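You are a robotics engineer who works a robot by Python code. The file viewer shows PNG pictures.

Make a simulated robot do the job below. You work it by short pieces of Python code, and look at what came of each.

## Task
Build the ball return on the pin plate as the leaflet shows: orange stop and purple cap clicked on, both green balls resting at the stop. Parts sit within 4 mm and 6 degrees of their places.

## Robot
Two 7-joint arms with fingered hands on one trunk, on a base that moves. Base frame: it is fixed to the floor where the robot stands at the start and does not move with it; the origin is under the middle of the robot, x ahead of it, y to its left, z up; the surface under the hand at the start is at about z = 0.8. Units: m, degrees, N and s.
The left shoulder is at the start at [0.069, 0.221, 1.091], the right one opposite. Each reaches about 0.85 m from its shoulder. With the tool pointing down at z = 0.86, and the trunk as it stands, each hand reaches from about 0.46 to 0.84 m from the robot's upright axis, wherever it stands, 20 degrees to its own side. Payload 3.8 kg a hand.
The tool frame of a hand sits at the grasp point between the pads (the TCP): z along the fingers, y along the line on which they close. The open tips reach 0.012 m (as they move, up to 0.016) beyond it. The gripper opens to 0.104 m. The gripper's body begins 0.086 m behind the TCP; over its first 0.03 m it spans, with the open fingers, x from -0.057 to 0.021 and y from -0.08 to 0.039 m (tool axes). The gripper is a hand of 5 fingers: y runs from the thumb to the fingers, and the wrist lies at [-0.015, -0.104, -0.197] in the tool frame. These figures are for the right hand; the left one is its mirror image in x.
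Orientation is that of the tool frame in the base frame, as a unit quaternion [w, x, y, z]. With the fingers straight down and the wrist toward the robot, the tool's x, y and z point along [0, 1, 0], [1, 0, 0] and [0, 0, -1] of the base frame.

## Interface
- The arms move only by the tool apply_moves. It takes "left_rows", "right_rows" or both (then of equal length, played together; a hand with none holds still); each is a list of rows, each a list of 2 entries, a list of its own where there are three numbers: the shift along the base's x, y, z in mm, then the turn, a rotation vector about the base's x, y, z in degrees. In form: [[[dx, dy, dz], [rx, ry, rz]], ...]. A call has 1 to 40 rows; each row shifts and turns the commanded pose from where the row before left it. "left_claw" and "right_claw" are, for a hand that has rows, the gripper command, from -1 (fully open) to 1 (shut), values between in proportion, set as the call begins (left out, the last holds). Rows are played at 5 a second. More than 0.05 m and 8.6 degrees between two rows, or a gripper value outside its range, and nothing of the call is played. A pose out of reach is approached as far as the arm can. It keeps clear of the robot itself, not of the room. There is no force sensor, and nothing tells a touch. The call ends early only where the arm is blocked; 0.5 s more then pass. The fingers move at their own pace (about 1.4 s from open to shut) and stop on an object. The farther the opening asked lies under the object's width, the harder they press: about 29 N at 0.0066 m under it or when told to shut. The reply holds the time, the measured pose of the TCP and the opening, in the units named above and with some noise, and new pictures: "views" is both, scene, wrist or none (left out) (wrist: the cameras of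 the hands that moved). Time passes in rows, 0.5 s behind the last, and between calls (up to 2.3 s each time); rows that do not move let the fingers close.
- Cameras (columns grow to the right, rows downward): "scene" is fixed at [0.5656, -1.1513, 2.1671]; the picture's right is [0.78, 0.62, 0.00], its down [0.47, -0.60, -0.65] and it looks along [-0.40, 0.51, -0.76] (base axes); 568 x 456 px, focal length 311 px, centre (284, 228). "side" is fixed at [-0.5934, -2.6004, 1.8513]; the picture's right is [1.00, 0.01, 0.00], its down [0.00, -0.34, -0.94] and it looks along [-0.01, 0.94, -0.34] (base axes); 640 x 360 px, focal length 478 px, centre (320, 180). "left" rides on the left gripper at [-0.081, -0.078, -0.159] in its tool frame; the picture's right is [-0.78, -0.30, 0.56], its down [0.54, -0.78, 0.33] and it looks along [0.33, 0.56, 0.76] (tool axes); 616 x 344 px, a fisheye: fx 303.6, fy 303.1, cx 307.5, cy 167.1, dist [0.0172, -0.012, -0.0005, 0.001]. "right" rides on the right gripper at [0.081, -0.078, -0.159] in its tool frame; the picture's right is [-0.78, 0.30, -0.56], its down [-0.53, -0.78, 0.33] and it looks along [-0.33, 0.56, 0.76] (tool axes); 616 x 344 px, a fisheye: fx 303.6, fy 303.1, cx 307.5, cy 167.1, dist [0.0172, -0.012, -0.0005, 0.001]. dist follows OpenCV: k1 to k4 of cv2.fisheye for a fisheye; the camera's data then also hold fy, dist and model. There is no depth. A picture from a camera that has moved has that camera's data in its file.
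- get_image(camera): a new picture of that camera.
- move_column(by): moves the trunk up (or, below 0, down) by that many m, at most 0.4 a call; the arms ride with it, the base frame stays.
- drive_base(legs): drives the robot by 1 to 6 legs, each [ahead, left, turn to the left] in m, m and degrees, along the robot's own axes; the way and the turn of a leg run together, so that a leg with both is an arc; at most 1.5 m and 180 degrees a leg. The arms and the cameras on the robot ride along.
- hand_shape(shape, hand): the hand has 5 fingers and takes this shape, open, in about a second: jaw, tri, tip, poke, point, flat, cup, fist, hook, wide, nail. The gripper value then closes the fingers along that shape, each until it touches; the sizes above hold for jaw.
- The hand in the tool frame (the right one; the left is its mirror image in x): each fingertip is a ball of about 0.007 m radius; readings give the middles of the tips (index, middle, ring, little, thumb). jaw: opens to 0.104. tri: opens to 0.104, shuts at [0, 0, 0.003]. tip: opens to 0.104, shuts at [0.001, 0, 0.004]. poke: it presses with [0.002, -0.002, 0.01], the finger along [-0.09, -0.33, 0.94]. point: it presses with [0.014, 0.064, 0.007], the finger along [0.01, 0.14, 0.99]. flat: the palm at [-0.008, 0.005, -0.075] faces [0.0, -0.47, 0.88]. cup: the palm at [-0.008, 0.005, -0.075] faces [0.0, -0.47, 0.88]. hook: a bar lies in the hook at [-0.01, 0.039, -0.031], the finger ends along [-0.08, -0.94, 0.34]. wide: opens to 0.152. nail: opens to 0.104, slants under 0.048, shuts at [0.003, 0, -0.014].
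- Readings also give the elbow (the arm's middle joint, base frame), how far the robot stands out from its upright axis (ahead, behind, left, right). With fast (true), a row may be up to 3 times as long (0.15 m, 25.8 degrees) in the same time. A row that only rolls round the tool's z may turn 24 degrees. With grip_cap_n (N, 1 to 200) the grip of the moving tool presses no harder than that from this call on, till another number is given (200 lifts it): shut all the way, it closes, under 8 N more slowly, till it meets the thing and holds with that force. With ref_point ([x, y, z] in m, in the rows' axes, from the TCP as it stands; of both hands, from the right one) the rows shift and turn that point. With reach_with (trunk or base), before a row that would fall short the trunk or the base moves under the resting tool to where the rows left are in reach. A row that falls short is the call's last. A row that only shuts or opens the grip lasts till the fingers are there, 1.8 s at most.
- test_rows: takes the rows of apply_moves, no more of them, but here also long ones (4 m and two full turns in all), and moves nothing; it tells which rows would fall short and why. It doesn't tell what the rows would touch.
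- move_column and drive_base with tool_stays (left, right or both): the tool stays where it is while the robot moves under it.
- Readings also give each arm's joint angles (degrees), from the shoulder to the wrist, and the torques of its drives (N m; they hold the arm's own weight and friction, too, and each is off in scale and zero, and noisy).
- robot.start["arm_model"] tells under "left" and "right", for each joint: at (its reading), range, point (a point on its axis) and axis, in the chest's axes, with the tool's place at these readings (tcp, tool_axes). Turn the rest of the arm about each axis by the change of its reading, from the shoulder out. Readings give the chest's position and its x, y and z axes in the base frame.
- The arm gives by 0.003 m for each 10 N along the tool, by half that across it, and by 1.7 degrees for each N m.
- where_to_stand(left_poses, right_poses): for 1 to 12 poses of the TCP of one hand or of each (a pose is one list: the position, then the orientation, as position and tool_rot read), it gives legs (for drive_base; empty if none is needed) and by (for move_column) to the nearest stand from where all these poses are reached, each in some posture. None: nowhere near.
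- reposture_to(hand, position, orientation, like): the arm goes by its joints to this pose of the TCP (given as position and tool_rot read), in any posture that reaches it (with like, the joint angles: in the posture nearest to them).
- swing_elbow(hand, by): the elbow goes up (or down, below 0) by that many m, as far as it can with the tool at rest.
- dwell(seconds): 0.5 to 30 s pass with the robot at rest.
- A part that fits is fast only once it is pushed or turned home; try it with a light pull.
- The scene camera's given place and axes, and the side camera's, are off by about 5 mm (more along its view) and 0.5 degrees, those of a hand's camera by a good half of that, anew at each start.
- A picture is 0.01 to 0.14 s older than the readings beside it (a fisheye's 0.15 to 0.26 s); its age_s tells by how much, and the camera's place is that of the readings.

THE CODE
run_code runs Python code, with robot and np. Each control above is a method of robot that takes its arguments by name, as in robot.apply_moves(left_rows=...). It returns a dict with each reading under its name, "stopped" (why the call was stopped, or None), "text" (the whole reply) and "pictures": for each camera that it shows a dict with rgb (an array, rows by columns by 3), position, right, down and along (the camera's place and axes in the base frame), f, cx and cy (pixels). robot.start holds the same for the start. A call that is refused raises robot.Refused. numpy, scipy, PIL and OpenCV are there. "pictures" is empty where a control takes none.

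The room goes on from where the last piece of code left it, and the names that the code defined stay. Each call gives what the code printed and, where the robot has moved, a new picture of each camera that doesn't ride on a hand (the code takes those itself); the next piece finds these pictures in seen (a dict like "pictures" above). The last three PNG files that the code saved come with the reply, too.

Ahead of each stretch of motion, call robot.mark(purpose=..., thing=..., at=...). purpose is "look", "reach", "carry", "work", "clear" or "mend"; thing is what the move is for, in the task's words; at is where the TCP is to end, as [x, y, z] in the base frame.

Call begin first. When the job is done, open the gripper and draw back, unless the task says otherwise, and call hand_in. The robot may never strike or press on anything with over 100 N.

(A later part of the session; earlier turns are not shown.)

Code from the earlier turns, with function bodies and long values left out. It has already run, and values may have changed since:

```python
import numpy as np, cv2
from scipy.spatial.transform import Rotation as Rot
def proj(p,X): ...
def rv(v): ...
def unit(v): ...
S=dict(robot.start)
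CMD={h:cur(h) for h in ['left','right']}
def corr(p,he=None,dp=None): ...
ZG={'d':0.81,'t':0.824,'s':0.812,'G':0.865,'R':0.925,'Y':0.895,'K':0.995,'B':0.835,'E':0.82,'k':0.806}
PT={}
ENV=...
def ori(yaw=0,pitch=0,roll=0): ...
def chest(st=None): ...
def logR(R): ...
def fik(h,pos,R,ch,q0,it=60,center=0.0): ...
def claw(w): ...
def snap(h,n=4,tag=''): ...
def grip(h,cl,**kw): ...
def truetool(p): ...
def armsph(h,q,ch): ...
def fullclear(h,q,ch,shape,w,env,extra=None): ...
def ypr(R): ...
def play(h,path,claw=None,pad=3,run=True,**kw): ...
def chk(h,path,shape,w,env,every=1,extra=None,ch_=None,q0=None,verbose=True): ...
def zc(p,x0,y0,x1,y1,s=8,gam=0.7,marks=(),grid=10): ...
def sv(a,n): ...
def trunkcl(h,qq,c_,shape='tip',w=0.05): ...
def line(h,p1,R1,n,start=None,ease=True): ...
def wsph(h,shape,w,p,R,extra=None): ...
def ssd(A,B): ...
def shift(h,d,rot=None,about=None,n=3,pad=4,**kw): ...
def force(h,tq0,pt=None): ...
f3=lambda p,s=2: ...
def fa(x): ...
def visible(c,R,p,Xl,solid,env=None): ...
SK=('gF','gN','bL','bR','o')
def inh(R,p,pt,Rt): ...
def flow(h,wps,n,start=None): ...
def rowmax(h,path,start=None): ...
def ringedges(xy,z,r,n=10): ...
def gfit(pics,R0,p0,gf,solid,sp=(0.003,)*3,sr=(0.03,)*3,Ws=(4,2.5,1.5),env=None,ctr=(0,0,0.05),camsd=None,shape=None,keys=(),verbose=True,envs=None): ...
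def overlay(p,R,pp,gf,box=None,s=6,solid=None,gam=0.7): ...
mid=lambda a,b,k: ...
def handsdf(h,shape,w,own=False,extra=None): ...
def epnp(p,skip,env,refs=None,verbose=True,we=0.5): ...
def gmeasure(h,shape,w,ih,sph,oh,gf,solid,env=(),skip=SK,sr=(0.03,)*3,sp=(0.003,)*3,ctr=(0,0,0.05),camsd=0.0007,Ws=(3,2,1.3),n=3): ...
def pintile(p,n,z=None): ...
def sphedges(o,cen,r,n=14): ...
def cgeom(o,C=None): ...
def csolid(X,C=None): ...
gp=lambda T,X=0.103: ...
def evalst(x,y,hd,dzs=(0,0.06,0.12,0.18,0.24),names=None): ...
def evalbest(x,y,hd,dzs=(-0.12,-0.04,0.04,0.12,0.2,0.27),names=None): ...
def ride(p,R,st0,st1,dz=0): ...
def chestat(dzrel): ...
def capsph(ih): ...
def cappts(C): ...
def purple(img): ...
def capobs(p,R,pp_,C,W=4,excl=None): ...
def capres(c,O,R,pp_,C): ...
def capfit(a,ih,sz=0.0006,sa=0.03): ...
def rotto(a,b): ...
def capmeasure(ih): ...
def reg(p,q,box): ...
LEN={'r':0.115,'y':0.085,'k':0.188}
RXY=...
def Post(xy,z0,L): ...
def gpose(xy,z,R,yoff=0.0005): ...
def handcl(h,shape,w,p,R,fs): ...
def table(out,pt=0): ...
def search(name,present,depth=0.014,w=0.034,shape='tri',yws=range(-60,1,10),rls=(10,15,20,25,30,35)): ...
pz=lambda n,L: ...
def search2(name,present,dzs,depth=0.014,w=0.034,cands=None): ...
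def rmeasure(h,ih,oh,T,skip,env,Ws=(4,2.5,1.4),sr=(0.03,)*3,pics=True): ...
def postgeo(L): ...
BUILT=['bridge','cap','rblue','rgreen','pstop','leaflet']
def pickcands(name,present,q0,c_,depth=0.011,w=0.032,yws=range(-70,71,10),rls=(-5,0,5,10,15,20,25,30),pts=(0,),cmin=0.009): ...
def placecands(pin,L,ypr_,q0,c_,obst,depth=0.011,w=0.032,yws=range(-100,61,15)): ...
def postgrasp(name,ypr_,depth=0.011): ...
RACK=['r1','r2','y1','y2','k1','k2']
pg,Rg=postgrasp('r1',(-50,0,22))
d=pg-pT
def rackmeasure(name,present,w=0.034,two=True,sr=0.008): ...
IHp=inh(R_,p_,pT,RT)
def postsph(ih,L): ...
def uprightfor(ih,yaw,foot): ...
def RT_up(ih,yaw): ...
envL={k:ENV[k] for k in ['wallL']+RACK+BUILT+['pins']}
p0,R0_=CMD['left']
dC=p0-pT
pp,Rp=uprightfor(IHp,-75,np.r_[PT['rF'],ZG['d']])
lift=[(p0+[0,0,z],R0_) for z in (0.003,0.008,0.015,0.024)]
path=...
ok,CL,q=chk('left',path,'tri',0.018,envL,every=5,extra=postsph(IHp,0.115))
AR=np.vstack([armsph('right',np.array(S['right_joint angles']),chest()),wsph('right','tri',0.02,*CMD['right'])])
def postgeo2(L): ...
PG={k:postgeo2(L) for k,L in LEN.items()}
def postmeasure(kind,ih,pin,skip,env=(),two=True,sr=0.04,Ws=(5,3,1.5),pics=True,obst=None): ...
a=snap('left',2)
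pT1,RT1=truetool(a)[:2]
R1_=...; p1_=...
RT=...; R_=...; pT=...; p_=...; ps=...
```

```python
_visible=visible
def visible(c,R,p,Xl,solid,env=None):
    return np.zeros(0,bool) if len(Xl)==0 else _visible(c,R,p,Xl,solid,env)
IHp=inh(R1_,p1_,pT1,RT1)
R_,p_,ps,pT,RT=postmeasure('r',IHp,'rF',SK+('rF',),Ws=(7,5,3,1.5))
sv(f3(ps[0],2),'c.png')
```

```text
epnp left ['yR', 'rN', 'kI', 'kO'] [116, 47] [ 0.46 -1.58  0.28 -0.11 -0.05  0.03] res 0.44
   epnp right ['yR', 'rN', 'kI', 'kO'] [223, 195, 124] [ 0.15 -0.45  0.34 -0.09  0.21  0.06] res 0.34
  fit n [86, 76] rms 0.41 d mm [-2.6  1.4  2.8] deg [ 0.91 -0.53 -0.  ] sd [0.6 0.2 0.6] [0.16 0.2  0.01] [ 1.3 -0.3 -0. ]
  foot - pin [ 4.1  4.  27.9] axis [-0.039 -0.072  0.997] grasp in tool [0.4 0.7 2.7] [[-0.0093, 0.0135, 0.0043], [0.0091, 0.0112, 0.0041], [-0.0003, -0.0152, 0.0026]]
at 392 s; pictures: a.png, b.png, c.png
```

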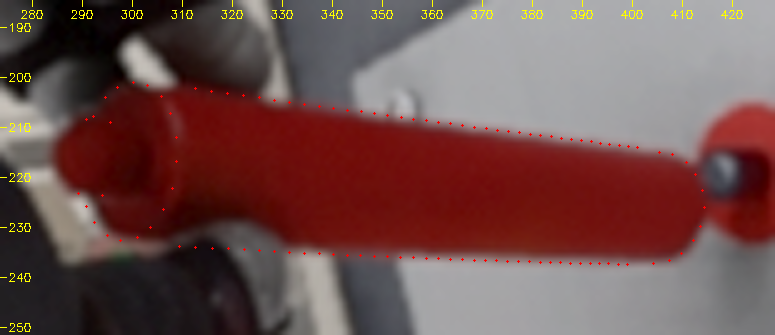

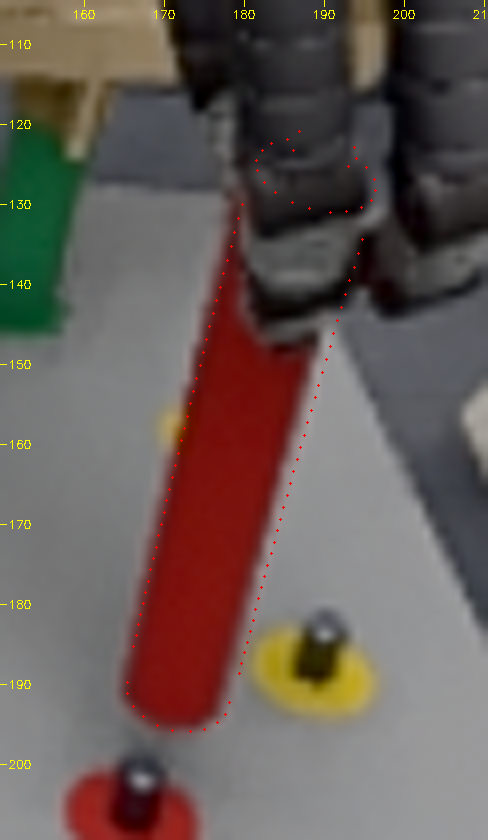

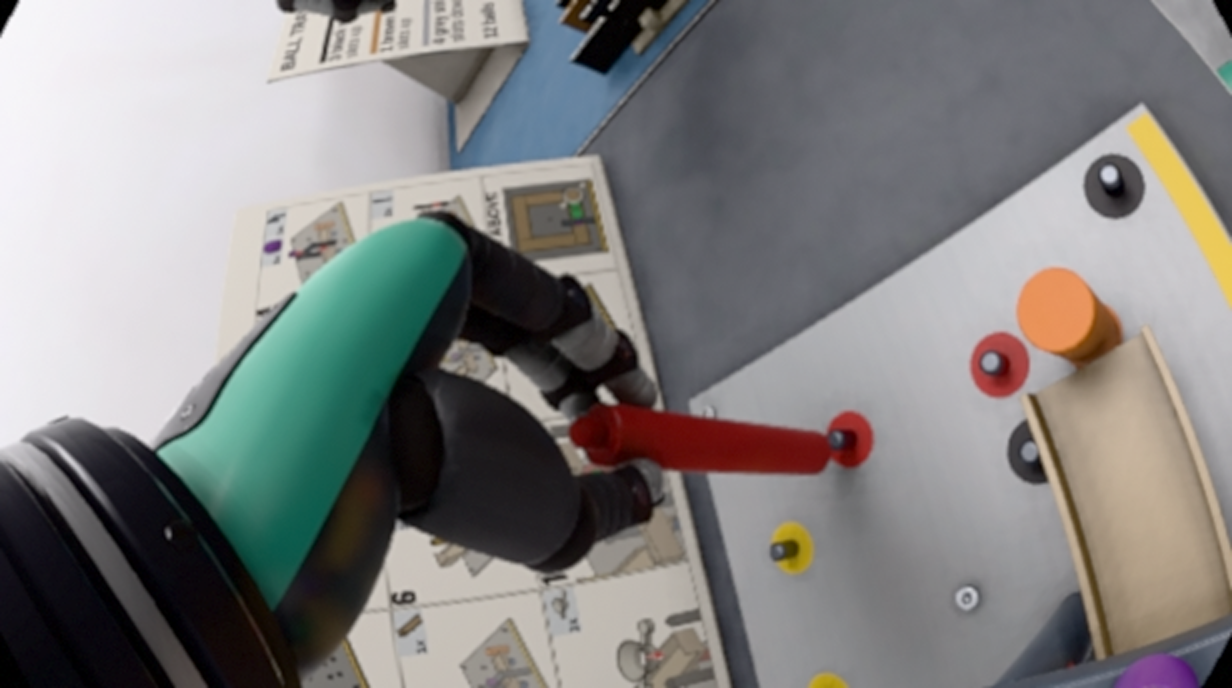

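```python
def postmeasure(kind,ih,pin,skip,env=(),two=True,sr=0.04,Ws=(4,2.5,1.5),pics=True):
    gf,so=PG[kind]; L=LEN[kind]
    R_,p_,ps,pT,RT=gmeasure('left','tri',0.018,ih,postsph(ih,L),'right' if two else None,gf,so,env=list(env)+[ENV['cap'],ENV['pstop']],skip=skip,sr=(sr,sr,0.0001),sp=(0.002,0.002,0.001),ctr=(0,0,L-0.011),Ws=Ws,camsd=None)
    if pin: print('  foot - pin',((p_-np.r_[PT[pin],ZG['d']])*1000).round(1),'axis',R_[:,2].round(3),'grasp in tool',(RT.T@(p_+R_[:,2]*(L-0.011)-pT)*1000).round(1),ps[0]['tips'][[0,1,4]].tolist())
    if pics:
        T=[]
        for p in ps:
            uv=proj(corr(p),p_).astype(int); x0=int(np.clip(uv[0]-30,0,556)); y0=int(np.clip(uv[1]-30,0,284)); T.append(overlay(p,R_,p_,gf,(x0,y0,x0+60,y0+60),9,so))
        sv(np.hstack(T),'a.png')
    return R_,p_,ps,pT,RT
def postcorr(R_,p_,pin,dz,bias=(0,0,0),k=1.0):
    Q=Rot.from_rotvec(logR(rotto(R_[:,2],np.array([0,0,1.])))*k).as_matrix(); p,R=CMD['left']
    return Q@(p-p_)+np.r_[PT[pin],ZG['d']+dz]+np.array(bias),Q@R
IHp=inh(R_,p_,pT,RT)
R_,p_,ps,pT,RT=postmeasure('r',IHp,'rF',SK+('rF',),pics=False); IHp=inh(R_,p_,pT,RT)
p1,R1=postcorr(R_,p_,'rF',0.0155)
play('left',line('left',p1,R1,5),pad=4)
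tq0=np.array(S['left_joint torques'])
R_,p_,ps,pT,RT=postmeasure('r',IHp,'rF',SK+('rF',))
```

```text
epnp left ['yR', 'rN', 'kI', 'kO'] [116, 47] [ 0.48 -1.57  0.28 -0.11 -0.05  0.03] res 0.44
   epnp right ['yR', 'rN', 'kI', 'kO'] [222, 195, 125] [ 0.16 -0.45  0.35 -0.09  0.21  0.06] res 0.34
  fit n [86, 77] rms 0.42 d mm [-1.3  0.5  0.9] deg [-0.18 -0.13 -0.  ] sd [0.2 0.2 0.3] [0.15 0.2  0.01] []
  foot - pin [ 3.   4.2 28.8] axis [-0.041 -0.069  0.997] grasp in tool [-0.3 -0.1  1.5] [[-0.0093, 0.0135, 0.0043], [0.0091, 0.0112, 0.0041], [-0.0003, -0.0152, 0.0026]]
left t 394.3 pos [0.4294 0.0759 0.9315] err mm [-0.5  0.4 -0.5] rot err [0.1 0.4 0.1] w 0.0109 q [24.6, 27.8, -36.2, 105.9, 45.3, -64.4, -38.5] elbow [0.1077, 0.3755, 1.047] tq [12.12, -0.81, 6.27, 6.82, 0.25, 0.94, 0.11] stopped None
   epnp left ['yR', 'rN', 'kI', 'kO'] [118, 33] [-0.35 -1.48 -0.51 -0.04 -0.09  0.08] res 0.45
   epnp right ['yR', 'rN', 'kI', 'kO'] [220, 195, 112] [ 0.09 -0.56  0.06 -0.08  0.24  0.03] res 0.34
  fit n [83, 79] rms 0.44 d mm [-0.2  0.2  0.1] deg [ 0.02  0.37 -0.  ] sd [0.2 0.2 0.4] [0.17 0.21 0.01] []
  foot - pin [-1.6  0.8 15.1] axis [0.01  0.001 1.   ] grasp in tool [-0.4 -0.4  1.3] [[-0.0093, 0.0135, 0.0043], [0.0088, 0.0094, 0.0035], [0.0009, -0.0154, 0.0037]]
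at 394 s; pictures: scene, side, a.png
```

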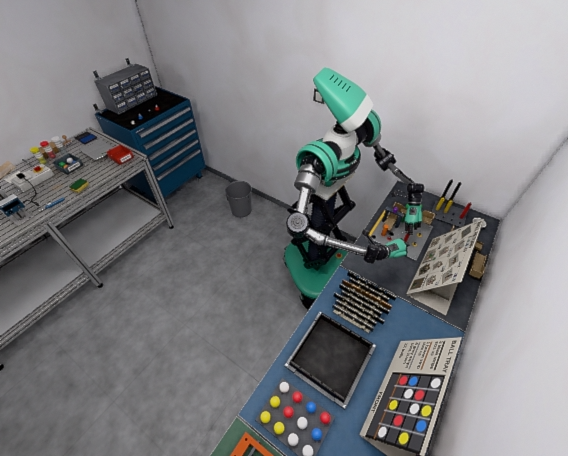

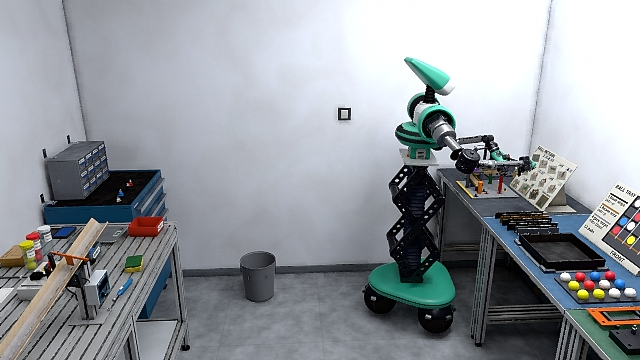

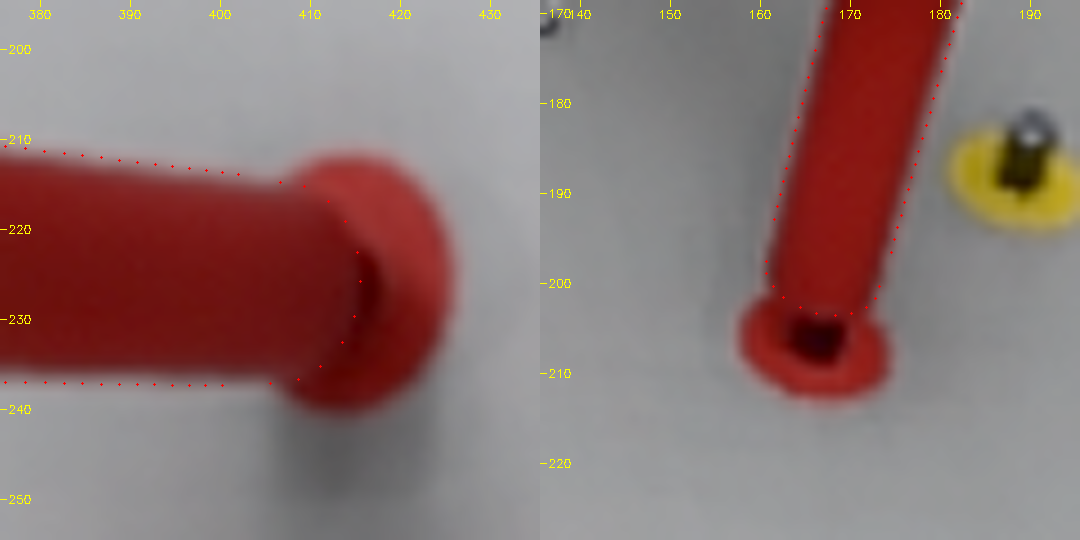

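```python
IHp=inh(R_,p_,pT,RT); p0,R0_=CMD['left']; e=p_-np.r_[PT['rF'],ZG['d']]; d=np.r_[-e[:2]*0.85,0]
play('left',[(p0+d*0.7-[0,0,0.0005],R0_),(p0+d-[0,0,0.002],R0_),(p0+d-[0,0,0.0045],R0_),(p0+d-[0,0,0.007],R0_)],pad=3)
print('F',force('left',tq0))
R_,p_,ps,pT,RT=postmeasure('r',IHp,'rF',SK+('rF',))
```

```text
left t 395.9 pos [0.4305 0.0754 0.9242] err mm [-0.7  0.6 -0.8] rot err [0.1 0.4 0.1] w 0.0108 q [24.4, 27.5, -36.6, 104.8, 45.2, -63.5, -39.1] elbow [0.1061, 0.3766, 1.0474] tq [11.67, -0.58, 6.49, 7.08, 0.27, 0.97, 0.17] stopped None
F [ 0.3 -0.1 -0.5]
   epnp left ['yR', 'rN', 'kI', 'kO'] [100, 25] [ 0.68 -1.43 -1.35 -0.15  0.04 -0.  ] res 0.47
   epnp right ['yR', 'rN', 'kI', 'kO'] [217, 198, 108] [ 0.14 -0.45  0.33 -0.09  0.22  0.05] res 0.34
  fit n [79, 75] rms 0.44 d mm [-0.1  0.   0. ] deg [ 0.05  0.09 -0.  ] sd [0.2 0.2 0.4] [0.18 0.22 0.01] []
  foot - pin [-0.2  0.2  8.5] axis [0.011 0.001 1.   ] grasp in tool [-0.4 -0.4  1.3] [[-0.0093, 0.0135, 0.0043], [0.0088, 0.0094, 0.0035], [0.0002, -0.0148, 0.0028]]
at 396 s; pictures: scene, side, a.png
```

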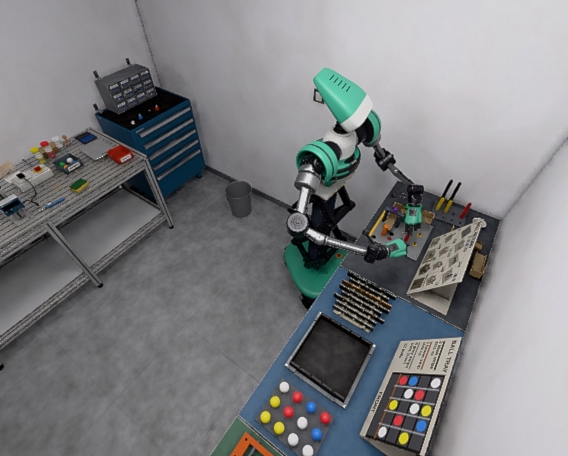

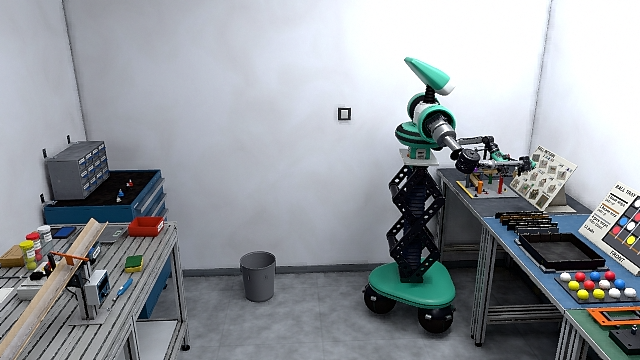

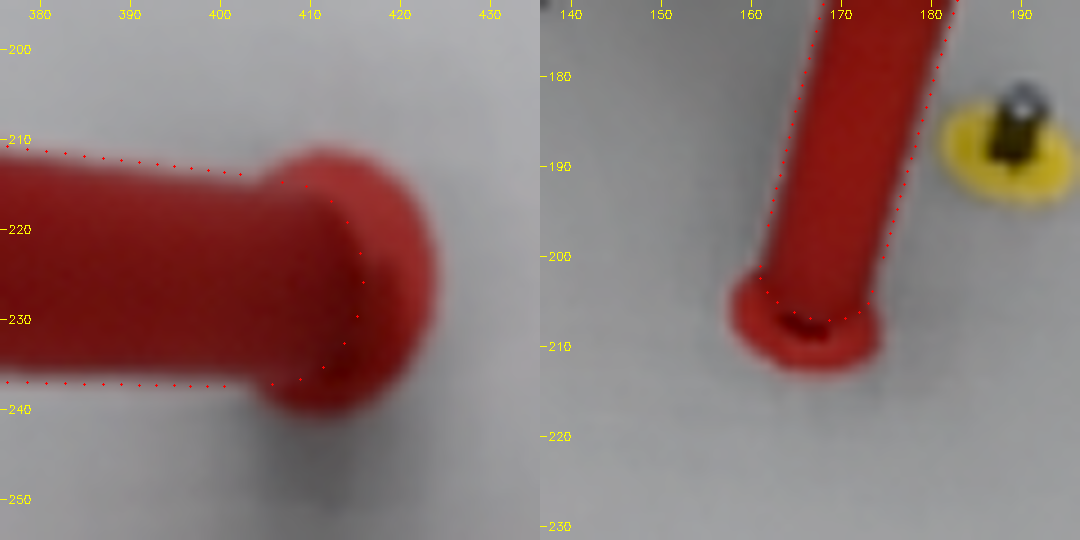

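```python
IHp=inh(R_,p_,pT,RT)
robot.mark(purpose='work',thing='press the red post home',at=(CMD['left'][0]-[0,0,0.0105]).tolist())
shift('left',[-0.0005,0,-0.0108],n=4,pad=3)
print('F',force('left',tq0))
R_,p_,ps,pT,RT=postmeasure('r',IHp,'rF',SK+('rF',))
ENV['prF']=Post(PT['rF'],ZG['d'],0.115); BUILT.append('prF'); SK=SK+('rF',)
qL=np.array([35,45,-7,85,67,-84,-27.]); c_=chest()
C=pickcands('r2',RACK,qL,c_,yws=range(-60,21,10),rls=(0,5,10,15,20)); C.sort(key=lambda o:-min(o['c']*1.6,o['m'],o['wall']*0.7)+o['ypr'][2]*0.3)
for o in C[:10]: print('   ',o)
```

```text
left t 397.4 pos [0.4312 0.0742 0.9158] err mm [ 0.5 -0.6  1.6] rot err [ 0.   0.1 -0.1] w 0.0105 q [23.8, 27.4, -37.0, 104.0, 44.8, -62.1, -39.6] elbow [0.1064, 0.3756, 1.0428] tq [9.84, 0.19, 4.69, 5.74, 0.23, 0.47, 0.09] stopped None
F [0.5 0.1 3.7]
   epnp left ['yR', 'rN', 'kI', 'kO'] [96, 17] [ 0.34 -0.37 -0.34 -0.13 -0.04  0.  ] res 0.45
   epnp right ['yR', 'rN', 'kI', 'kO'] [216, 194, 99] [ 0.29  0.39 -0.21 -0.11  0.06 -0.03] res 0.33
  fit n [77, 78] rms 0.55 d mm [ 0.5  0.  -2.3] deg [0.38 0.38 0.  ] sd [0.2 0.2 0.5] [0.19 0.25 0.01] []
  foot - pin [-0.7 -0.1 -2.1] axis [ 0.015 -0.004  1.   ] grasp in tool [-0.7 -0.4  3.6] [[-0.0094, 0.0117, 0.0039], [0.0088, 0.0094, 0.0035], [0.0002, -0.0148, 0.0028]]
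    {'c': 30, 'ypr': (10, 0, 0), 'm': 39, 'wall': 75, 'q': [49, 32, -16, 44, 34, -53, -1]}
    {'c': 35, 'ypr': (20, 0, 0), 'm': 39, 'wall': 72, 'q': [48, 31, -17, 47, 25, -55, 14]}
    {'c': 38, 'ypr': (10, 0, 5), 'm': 39, 'wall': 80, 'q': [49, 32, -19, 46, 29, -54, 2]}
    {'c': 44, 'ypr': (20, 0, 5), 'm': 39, 'wall': 76, 'q': [49, 31, -20, 47, 20, -56, 17]}
    {'c': 31, 'ypr': (0, 0, 5), 'm': 38, 'wall': 86, 'q': [50, 32, -17, 43, 37, -53, -14]}
    {'c': 26, 'ypr': (0, 0, 0), 'm': 36, 'wall': 69, 'q': [52, 32, -15, 38, 43, -53, -18]}
    {'c': 38, 'ypr': (0, 0, 10), 'm': 39, 'wall': 90, 'q': [48, 32, -20, 47, 32, -53, -10]}
    {'c': 47, 'ypr': (10, 0, 10), 'm': 39, 'wall': 85, 'q': [48, 31, -21, 48, 23, -55, 5]}
    {'c': 53, 'ypr': (20, 0, 10), 'm': 39, 'wall': 81, 'q': [50, 30, -23, 46, 16, -58, 19]}
    {'c': 32, 'ypr': (-10, 0, 10), 'm': 38, 'wall': 87, 'q': [49, 33, -18, 44, 41, -52, -26]}
at 397 s; pictures: scene, side, a.png
```

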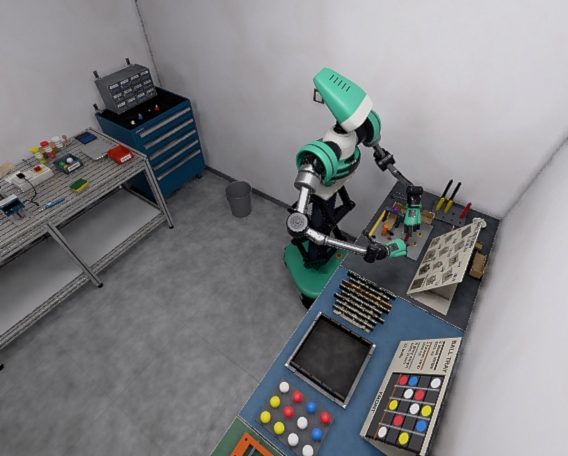

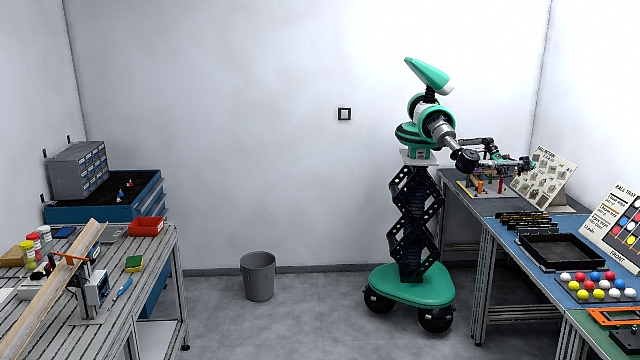

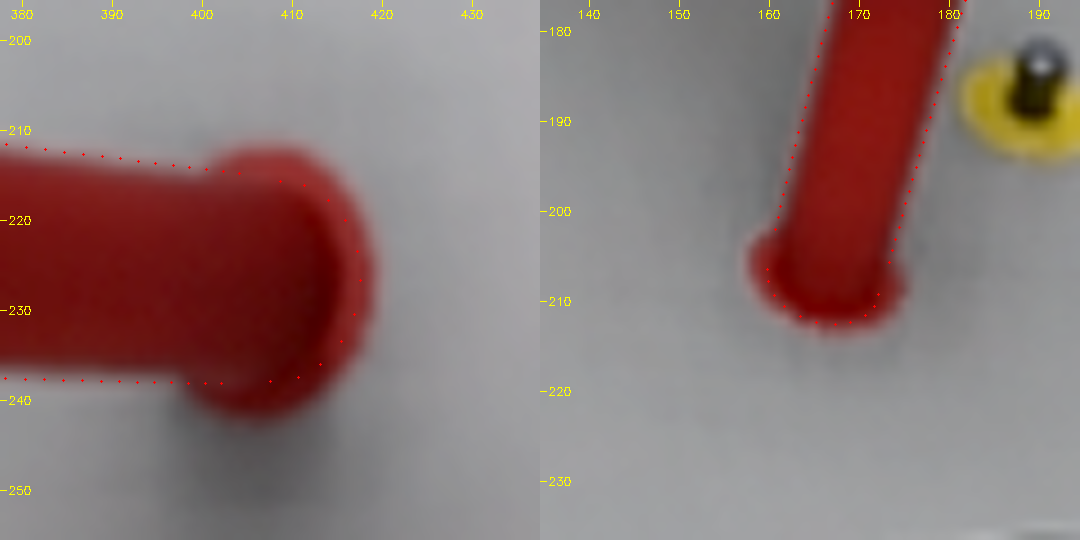

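```python
def release_path(h,zs=(0.007,0.018,0.034),hold=2,relief=0.002):
    p0,R0_=CMD[h]; return [(p0+[0,0,relief],R0_)]*hold+[(p0+[0,0,z],R0_) for z in zs]
def gonext(name,ypr_,via,n=26,w=0.034,hover=0.038,side=(-0.012,-0.02,0.08),thing='',prev='',depth=0.011,run=True):
    up=release_path('left'); pg,Rg=postgrasp(name,ypr_,depth); p0,R0_=CMD['left']
    wp=[(p0+[0.003,0.008,0.062],R0_)]+[(np.array(v[0]),mid(R0_,Rg,v[1])) for v in via]+[(pg+side,Rg),(pg+[0,0,hover],Rg)]
    path=up+flow('left',wp,n,start=up[-1]); env={k:ENV[k] for k in ['wallL','funnel']+RACK+BUILT}
    ok,CL,q=chk('left',path[2:]+line('left',pg,Rg,3,start=path[-1]),'tri',w,env,verbose=False); print(ok,{k:int(v) for k,v in zip(env,(CL.min(0)*1000).round()) if v<60},q.round(),rowmax('left',path))
    t=play('left',path+[(pg,Rg)],run=False,pad=0)['text']; print(t[:60])
    if run and ok and CL.min()>0.004 and CL[:,0].min()>0.02 and t.startswith('every'):
        robot.mark(purpose='clear',thing=prev,at=up[-1][0].tolist()); play('left',up,claw=claw(w),pad=0)
        robot.mark(purpose='reach',thing=thing,at=pg.tolist()); play('left',path[len(up):],pad=3); return True
    return False
if gonext('r2',(-12,0,8),[((0.485,0.25,1.0),0.45)],thing='second red post',prev='first red post'):
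    ps,R_,p_,pT,RT,e=rackmeasure('r2',RACK)
    sv(f3(ps[0],2),'a.png'); sv(zc(ps[1],0,0,300,260,3),'b.png')
```

```text
True {'r2': 7, 'y2': 56, 'k1': 56, 'k2': 30, 'rgreen': 57, 'prF': 6} [ 51.  32. -15.  40.  43. -53. -32.] (np.float64(0.0265), np.float64(3.8))
every row is in reach
left fingertips at the last pose, as n
left t 398.9 pos [0.4297 0.0731 0.9467] err mm [-1.  -1.7 -1.5] rot err [0.1 0.3 0.1] w 0.0321 q [26.1, 27.7, -36.1, 107.1, 45.7, -66.5, -37.1] elbow [0.114, 0.3758, 1.0497] tq [12.43, -0.37, 5.96, 6.23, 0.24, 0.97, 0.04] stopped None
left t 404.9 pos [0.6121 0.482  0.9515] err mm [ 1.2 -0.9 -2.2] rot err [-0.3  0.2  0.1] w 0.0319 q [50.9, 33.7, -14.9, 46.3, 42.6, -58.6, -28.4] elbow [0.1858, 0.4083, 1.142] tq [16.3, 5.82, 4.59, 7.62, 0.2, 0.81, 0.17] stopped None
  fit n [104, 103] rms 0.42 d mm [-0.5  0.5 -0.1] deg [-0.06  0.55  0.  ] sd [0.3 0.3 0.4] [0.17 0.19 0.01] []
  grasp point [0.6119 0.4839 0.9119] - tips centre [ -0.3   1.4 -35.1] in tool [-3.4  0.1 38.7]
at 405 s; pictures: scene, side, a.png, b.png
```

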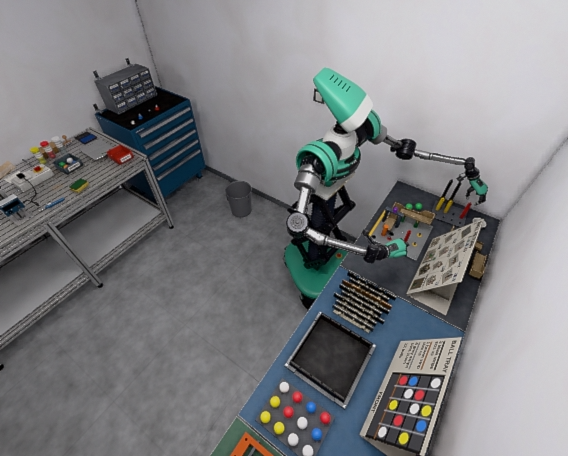

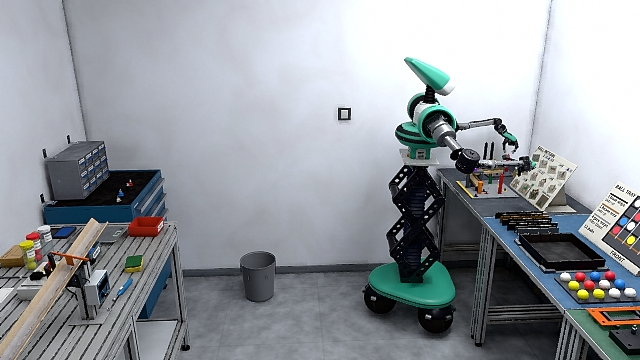

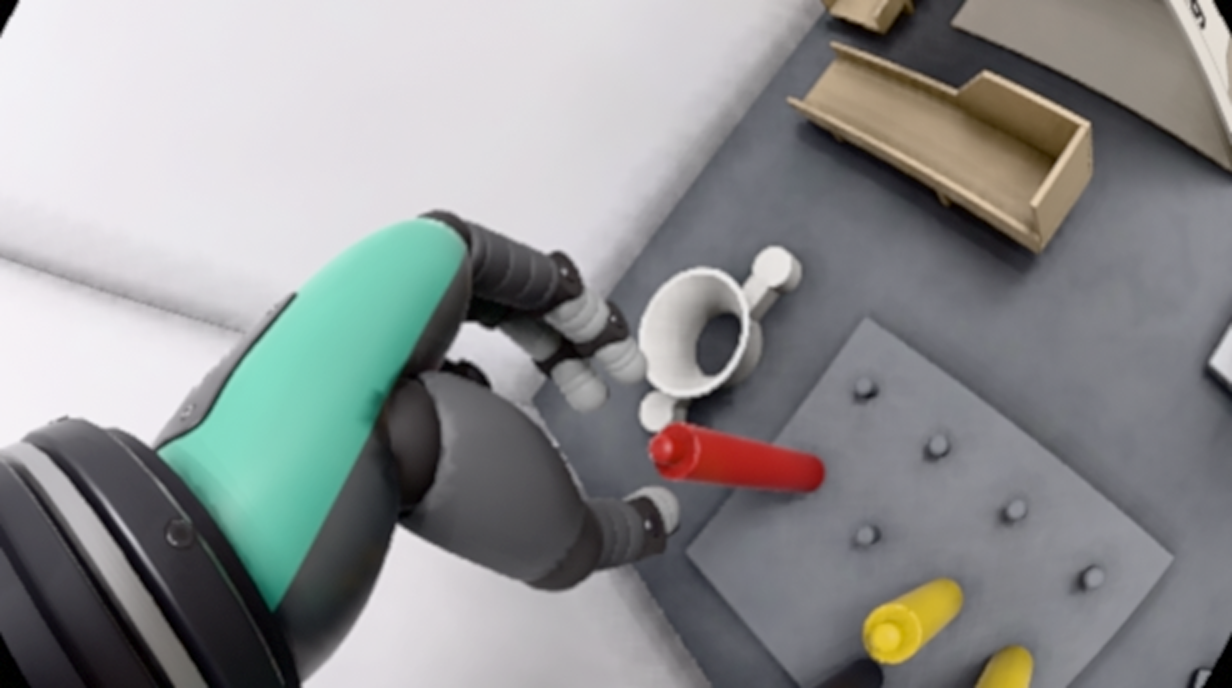

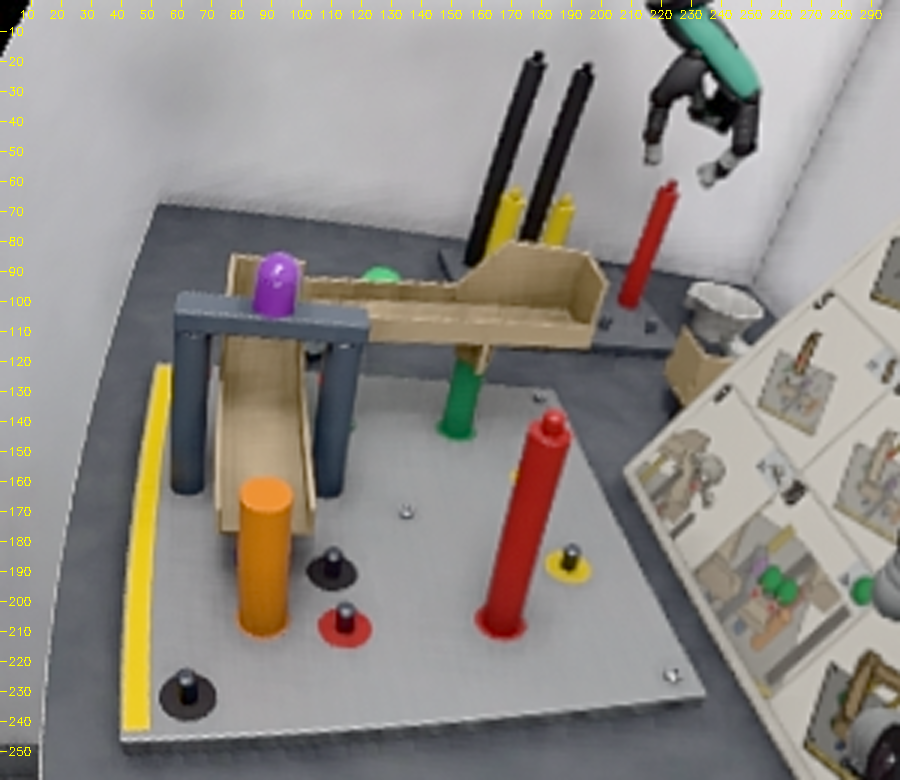

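```python
FUN_pic=ps[0]
def descend_grip(name,e,w=0.034,tol=0.002):
    p0,R0_=CMD['left']; path=flow('left',[(p0+[e[0]*0.8,e[1]*0.8,e[2]*0.5],R0_),(p0+e,R0_)],7)
    play('left',path,pad=2)
    ps,R_,p_,pT,RT,e=rackmeasure(name,RACK,w)
    if np.linalg.norm(e[:2])>tol or abs(e[2])>0.003: print('not centred'); return None
    grip('left',claw(0.002),grip_cap_n=11)
    ps,R_,p_,pT,RT,e=rackmeasure(name,RACK,w=0.018,sr=0.015); RACK.remove(name)
    return inh(R_,p_,pT,RT),pT
def plancarry(kind,ih,pT,pin,yaw,via,n=30,hover=0.028,first=(0.002,-0.012,0.06),last=(0.006,0.03,0.085)):
    env={k:ENV[k] for k in ['wallL','funnel']+RACK+BUILT+['pins']}; p0,R0_=CMD['left']; dC=p0-pT
    pp,Rp=uprightfor(ih,yaw,np.r_[PT[pin],ZG['d']])
    lift=[(p0+[0,0,z],R0_) for z in (0.003,0.008,0.015,0.024)]
    path=lift+flow('left',[(p0+first,R0_)]+[(np.array(v[0]),mid(R0_,Rp,v[1])) for v in via]+[(pp+last+dC,Rp),(pp+[0,0,hover]+dC,Rp)],n,start=lift[-1])
    ok,CL,q=chk('left',path,'tri',0.018,env,verbose=False,extra=postsph(ih,LEN[kind])); print(ok,{k:int(v) for k,v in zip(env,(CL.min(0)*1000).round()) if v<60},q.round(),rowmax('left',path),'trunk %.3f'%trunkcl('left',q,chest()))
    o=fik('left',pp,Rp,chest(),q); print('  seat',o[1],o[0].round(),{k:int(v) for k,v in zip(env,(fullclear('left',o[0],chest(),'tri',0.034,env)*1000).round()) if v<60})
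    AR=np.vstack([armsph('right',np.array(S['right_joint angles']),chest()),wsph('right','tri',0.02,*CMD['right'])]); print('  hand-hand %.3f'%min(ssd(AR,wsph('left','tri',0.018,*w_)) for w_ in path))
    t=play('left',(path+[(pp+dC,Rp)])[:40],run=False,pad=0)['text']; print(' ',t[:60])
    return path,pp,(ok and CL.min()>0.006 and t.startswith('every'))
g_=descend_grip('r2',e)
if g_:
    IHp,pT=g_; path,pp,good=plancarry('r',IHp,pT,'rN',-88,[((0.55,0.38,1.055),0.25),((0.44,0.24,1.07),0.6)],n=32,last=(0.012,0.028,0.1)); print(good)
```

```text
left t 406.8 pos [0.6108 0.4842 0.9178] err mm [ 0.1 -0.1 -0.7] rot err [-0.3  0.2  0.1] w 0.0319 q [50.5, 32.0, -14.8, 41.2, 43.1, -54.1, -31.3] elbow [0.1908, 0.402, 1.1391] tq [16.73, 5.47, 3.97, 7.57, 0.31, 0.85, 0.11] stopped None
  fit n [101, 102] rms 0.36 d mm [ 0.5  1.4 -0.1] deg [ 0.01  0.02 -0.  ] sd [0.2 0.2 0.4] [0.15 0.16 0.01] []
  grasp point [0.612  0.4847 0.9119] - tips centre [ 0.7  0.7 -3. ] in tool [0.5 1.  6.8]
grip 0.0103 [[-0.0088, 0.0134, 0.0037], [0.0082, 0.0118, 0.005], [0.0249, -0.0067, -0.0616], [0.0354, -0.0081, -0.0669], [0.0, -0.0154, 0.0032]] None
  fit n [85, 97] rms 0.40 d mm [-0.3  1.7 -0. ] deg [ 0.25  0.6  -0.  ] sd [0.3 0.2 0.4] [0.18 0.2  0.01] []
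  grasp point [0.6122 0.4846 0.912 ] - tips centre [ 0.6  0.6 -2.8] in tool [0.3 0.9 6.5]
True {'funnel': 45, 'k2': 34, 'bridge': 39, 'rblue': 14, 'rgreen': 24, 'pstop': 18, 'prF': 51, 'pins': 13} [ 22.  29. -34. 114.  58. -79. -44.] (np.float64(0.025), np.float64(4.0)) trunk 0.116
  seat True [ 20.  29. -35. 111.  57. -75. -46.] {'cap': 57, 'rblue': 50, 'pstop': 41, 'prF': 47}
  hand-hand 0.168
  every row is in reach
left fingertips at the last pose, as n
True
at 409 s; pictures: scene, side
```

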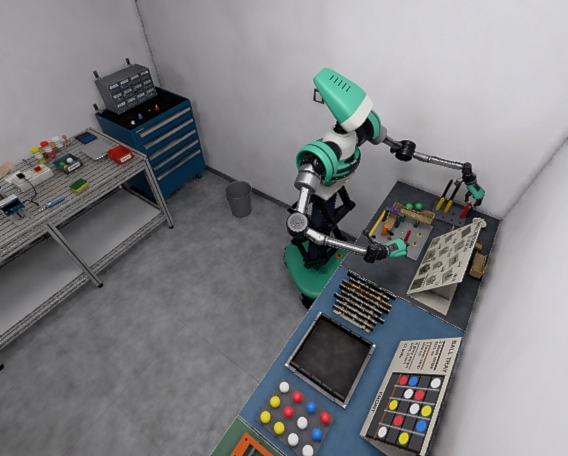

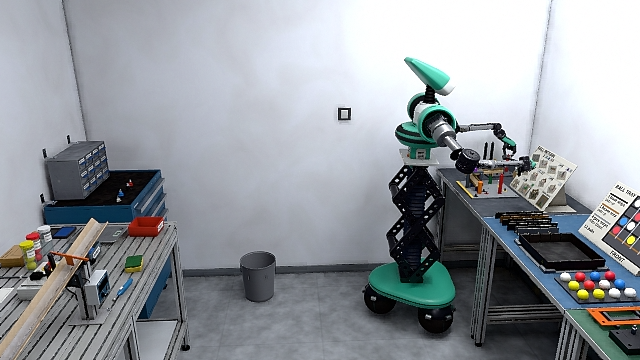

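```python
def carry(kind,ih,pin,yaw,via,thing,n=28,hover=0.024,last=(0.012,0.028,0.1),first=(0.002,-0.012,0.022),lift=(0.003,0.008,0.016,0.027,0.04)):
    L=LEN[kind]; p0,R0_=CMD['left']; pp,Rp=uprightfor(ih,yaw,np.r_[PT[pin],ZG['d']])
    robot.mark(purpose='carry',thing=thing,at=pp.tolist())
    play('left',[(p0+[0,0,z],R0_) for z in lift],pad=1)
    R_,p_,ps,pT,RT=postmeasure(kind,ih,None,SK,env=[ENV[k] for k in RACK],Ws=(7,4,2.5,1.5),pics=False); ih=inh(R_,p_,pT,RT); print('  hangs',R_[:,2].round(3),(RT.T@(p_+R_[:,2]*(L-0.011)-pT)*1000).round(1))
    return ih,carry2(kind,ih,pT,RT,pin,yaw,via,n,hover,last,first)
def carry2(kind,ih,pT,RT,pin,yaw,via,n,hover,last,first):
    L=LEN[kind]; env={k:ENV[k] for k in ['wallL','funnel']+RACK+BUILT+['pins']}; p0,R0_=CMD['left']; dC=(p0-pT)*0.5
    pp,Rp=uprightfor(ih,yaw,np.r_[PT[pin],ZG['d']]); Rp=Rp@(RT.T@R0_)
    path=flow('left',[(p0+first,R0_)]+[(np.array(v[0]),mid(R0_,Rp,v[1])) for v in via]+[(pp+last+dC,Rp),(pp+[0,0,hover]+dC,Rp)],n)
    ok,CL,q=chk('left',path,'tri',0.018,env,verbose=False,extra=postsph(ih,L)); print(ok,{k:int(v) for k,v in zip(env,(CL.min(0)*1000).round()) if v<60},q.round(),rowmax('left',path))
    t=play('left',(path+[(pp+dC,Rp)])[:40],run=False,pad=0)['text']
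    if not(ok and CL.min()>0.006 and CL[:,0].min()>0.02 and t.startswith('every') and S['left_grip_width']>0.007): print('NOT RUN',t[:200]); return False
    play('left',path,pad=4); return True
IHp,ran=carry('r',IHp,'rN',-88,[((0.55,0.38,1.06),0.25),((0.44,0.24,1.075),0.6)],'second red post onto its pin',n=30)
if ran: R_,p_,ps,pT,RT=postmeasure('r',IHp,'rN',SK+('rN',),env=[ENV['prF']],Ws=(6,4,2.5,1.5)); sv(f3(ps[0],2),'b.png')
```

```text
left t 410.0 pos [0.6116 0.4837 0.9575] err mm [ 0.9 -0.6 -1. ] rot err [-0.3  0.2  0.1] w 0.0091 q [51.1, 33.9, -14.6, 47.0, 42.3, -59.5, -28.0] elbow [0.1872, 0.4115, 1.1448] tq [16.47, 5.75, 4.53, 7.25, 0.32, 0.81, 0.07] stopped None
   epnp left [] [] [0. 0. 0. 0. 0. 0.] res 0.00
   epnp right ['yR', 'rN', 'kI', 'kO'] [219, 196, 225] [ 0.18 -0.18 -0.27 -0.22  0.06 -0.01] res 0.39
  fit n [83, 99] rms 0.43 d mm [ 2.1  2.  -2.2] deg [0.97 0.34 0.  ] sd [0.3 0.3 0.5] [0.19 0.22 0.01] []
  hangs [ 0.017 -0.024  1.   ] [2.4 2.6 9. ]
True {'funnel': 45, 'k2': 55, 'bridge': 41, 'rblue': 14, 'rgreen': 27, 'pstop': 18, 'prF': 50, 'pins': 9} [ 21.  29. -33. 114.  59. -79. -45.] (np.float64(0.0264), np.float64(4.2))
left t 416.9 pos [0.3457 0.0717 0.9435] err mm [ 0.5 -0.6 -3.5] rot err [0.1 0.  0.2] w 0.0103 q [21.5, 29.1, -33.1, 113.1, 59.0, -78.5, -44.4] elbow [0.0925, 0.3863, 1.0474] tq [10.42, 0.55, 5.75, 6.92, 0.52, 0.79, 0.1] stopped None
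   epnp left ['yR', 'kO'] [115, 94] [ 0.3  -0.71 -0.71  0.04 -0.13  0.11] res 0.47
   epnp right ['yR', 'kO'] [215, 143, 80] [ 0.11  0.17 -0.41 -0.16  0.07 -0.  ] res 0.37
  fit n [84, 72] rms 0.54 d mm [-3.1  3.1  4.5] deg [-0.07  0.74  0.  ] sd [0.2 0.3 0.4] [0.24 0.21 0.01] []
  foot - pin [-4.9  1.9 25.9] axis [0.01  0.002 1.   ] grasp in tool [-0.  -0.5  4.1] [[-0.0091, 0.0121, 0.0035], [0.0082, 0.0118, 0.005], [0.0, -0.0154, 0.0032]]
at 417 s; pictures: scene, side, a.png, b.png
```

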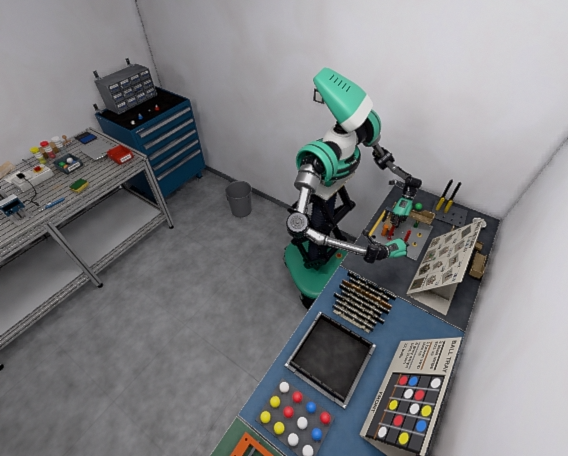

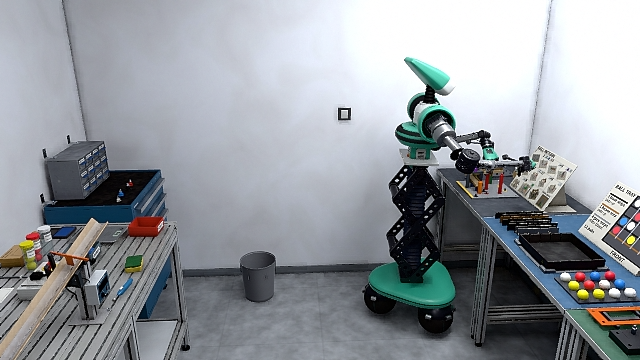

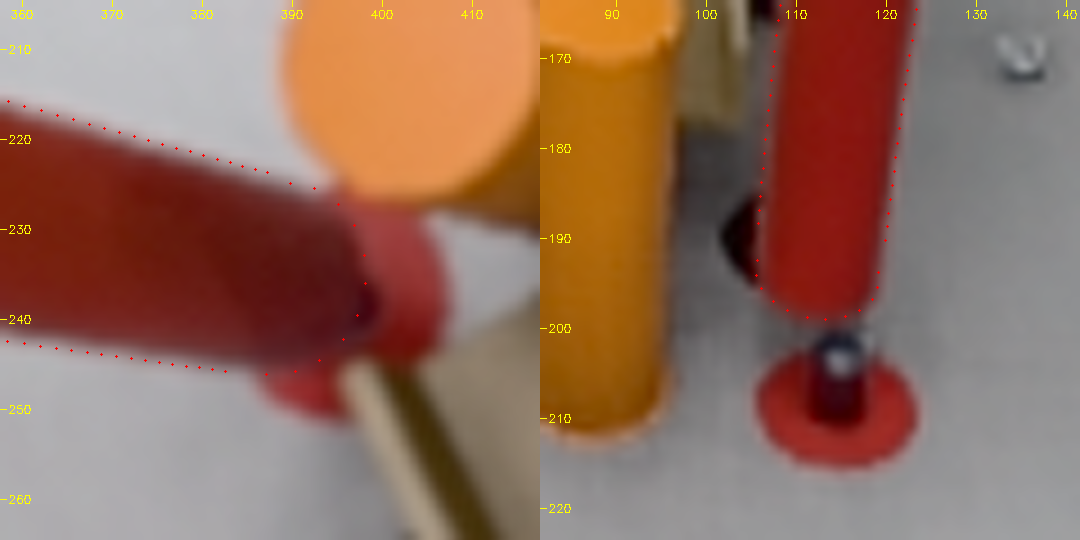

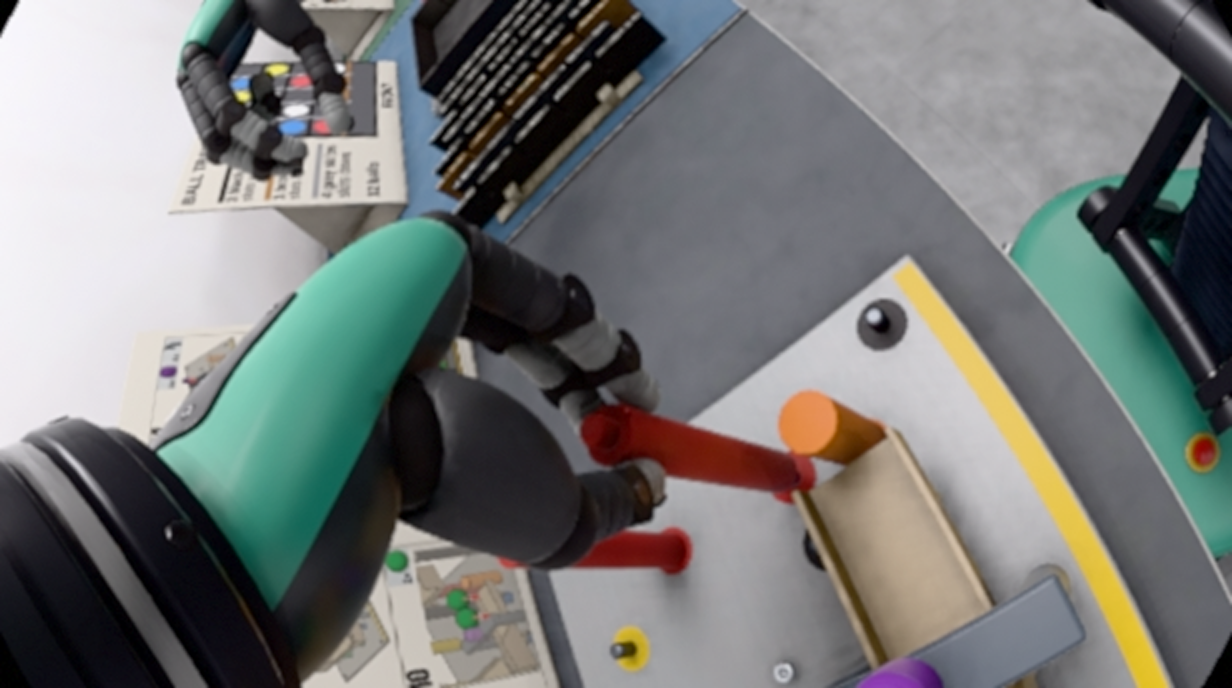

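```python
IHp=inh(R_,p_,pT,RT)
p1,R1=postcorr(R_,p_,'rN',0.0158,bias=(-0.0004,0,0))
play('left',line('left',p1,R1,4),pad=4)
tq0=np.array(S['left_joint torques'])
R_,p_,ps,pT,RT=postmeasure('r',IHp,'rN',SK+('rN',),env=[ENV['prF']])
def enter(kind,pin,env=()):
    global IHp,R_,p_,ps,pT,RT
    IHp=inh(R_,p_,pT,RT); p0,R0_=CMD['left']; e=p_-np.r_[PT[pin],ZG['d']]; d=np.r_[-e[:2]*0.85,0]; dz=e[2]
    play('left',[(p0+d*0.7-[0,0,0.0005],R0_),(p0+d-[0,0,max(0.0008,dz-0.0132)],R0_),(p0+d-[0,0,dz-0.0107],R0_),(p0+d-[0,0,dz-0.0082],R0_)],pad=3)
    print('F',force('left',tq0))
    R_,p_,ps,pT,RT=postmeasure(kind,IHp,pin,SK+(pin,),env=env)
```

```text
left t 418.6 pos [0.3492 0.0702 0.9351] err mm [ 0.6 -0.  -1.8] rot err [0.3 0.2 0.3] w 0.0101 q [21.3, 28.8, -33.8, 111.8, 58.2, -77.4, -45.3] elbow [0.0913, 0.3852, 1.049] tq [10.86, 0.14, 5.36, 6.73, 0.5, 0.77, 0.15] stopped None
   epnp left ['yR', 'kO'] [117, 96] [ 1.73 -0.95  0.61  0.03 -0.12  0.03] res 0.52
   epnp right ['yR', 'kO'] [212, 146, 65] [ 0.12  0.42 -0.5  -0.14  0.08 -0.01] res 0.37
  fit n [81, 72] rms 0.42 d mm [-0.6  0.3  0. ] deg [-1.05 -1.12  0.  ] sd [0.2 0.3 0.4] [0.24 0.21 0.01] []
  foot - pin [ 0.2 -0.2 17.1] axis [-0.017  0.015  1.   ] grasp in tool [-0.6 -0.8  4. ] [[-0.0091, 0.0121, 0.0035], [0.0085, 0.0108, 0.0036], [-0.0005, -0.0148, 0.0033]]
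at 419 s; pictures: scene, side, a.png
```

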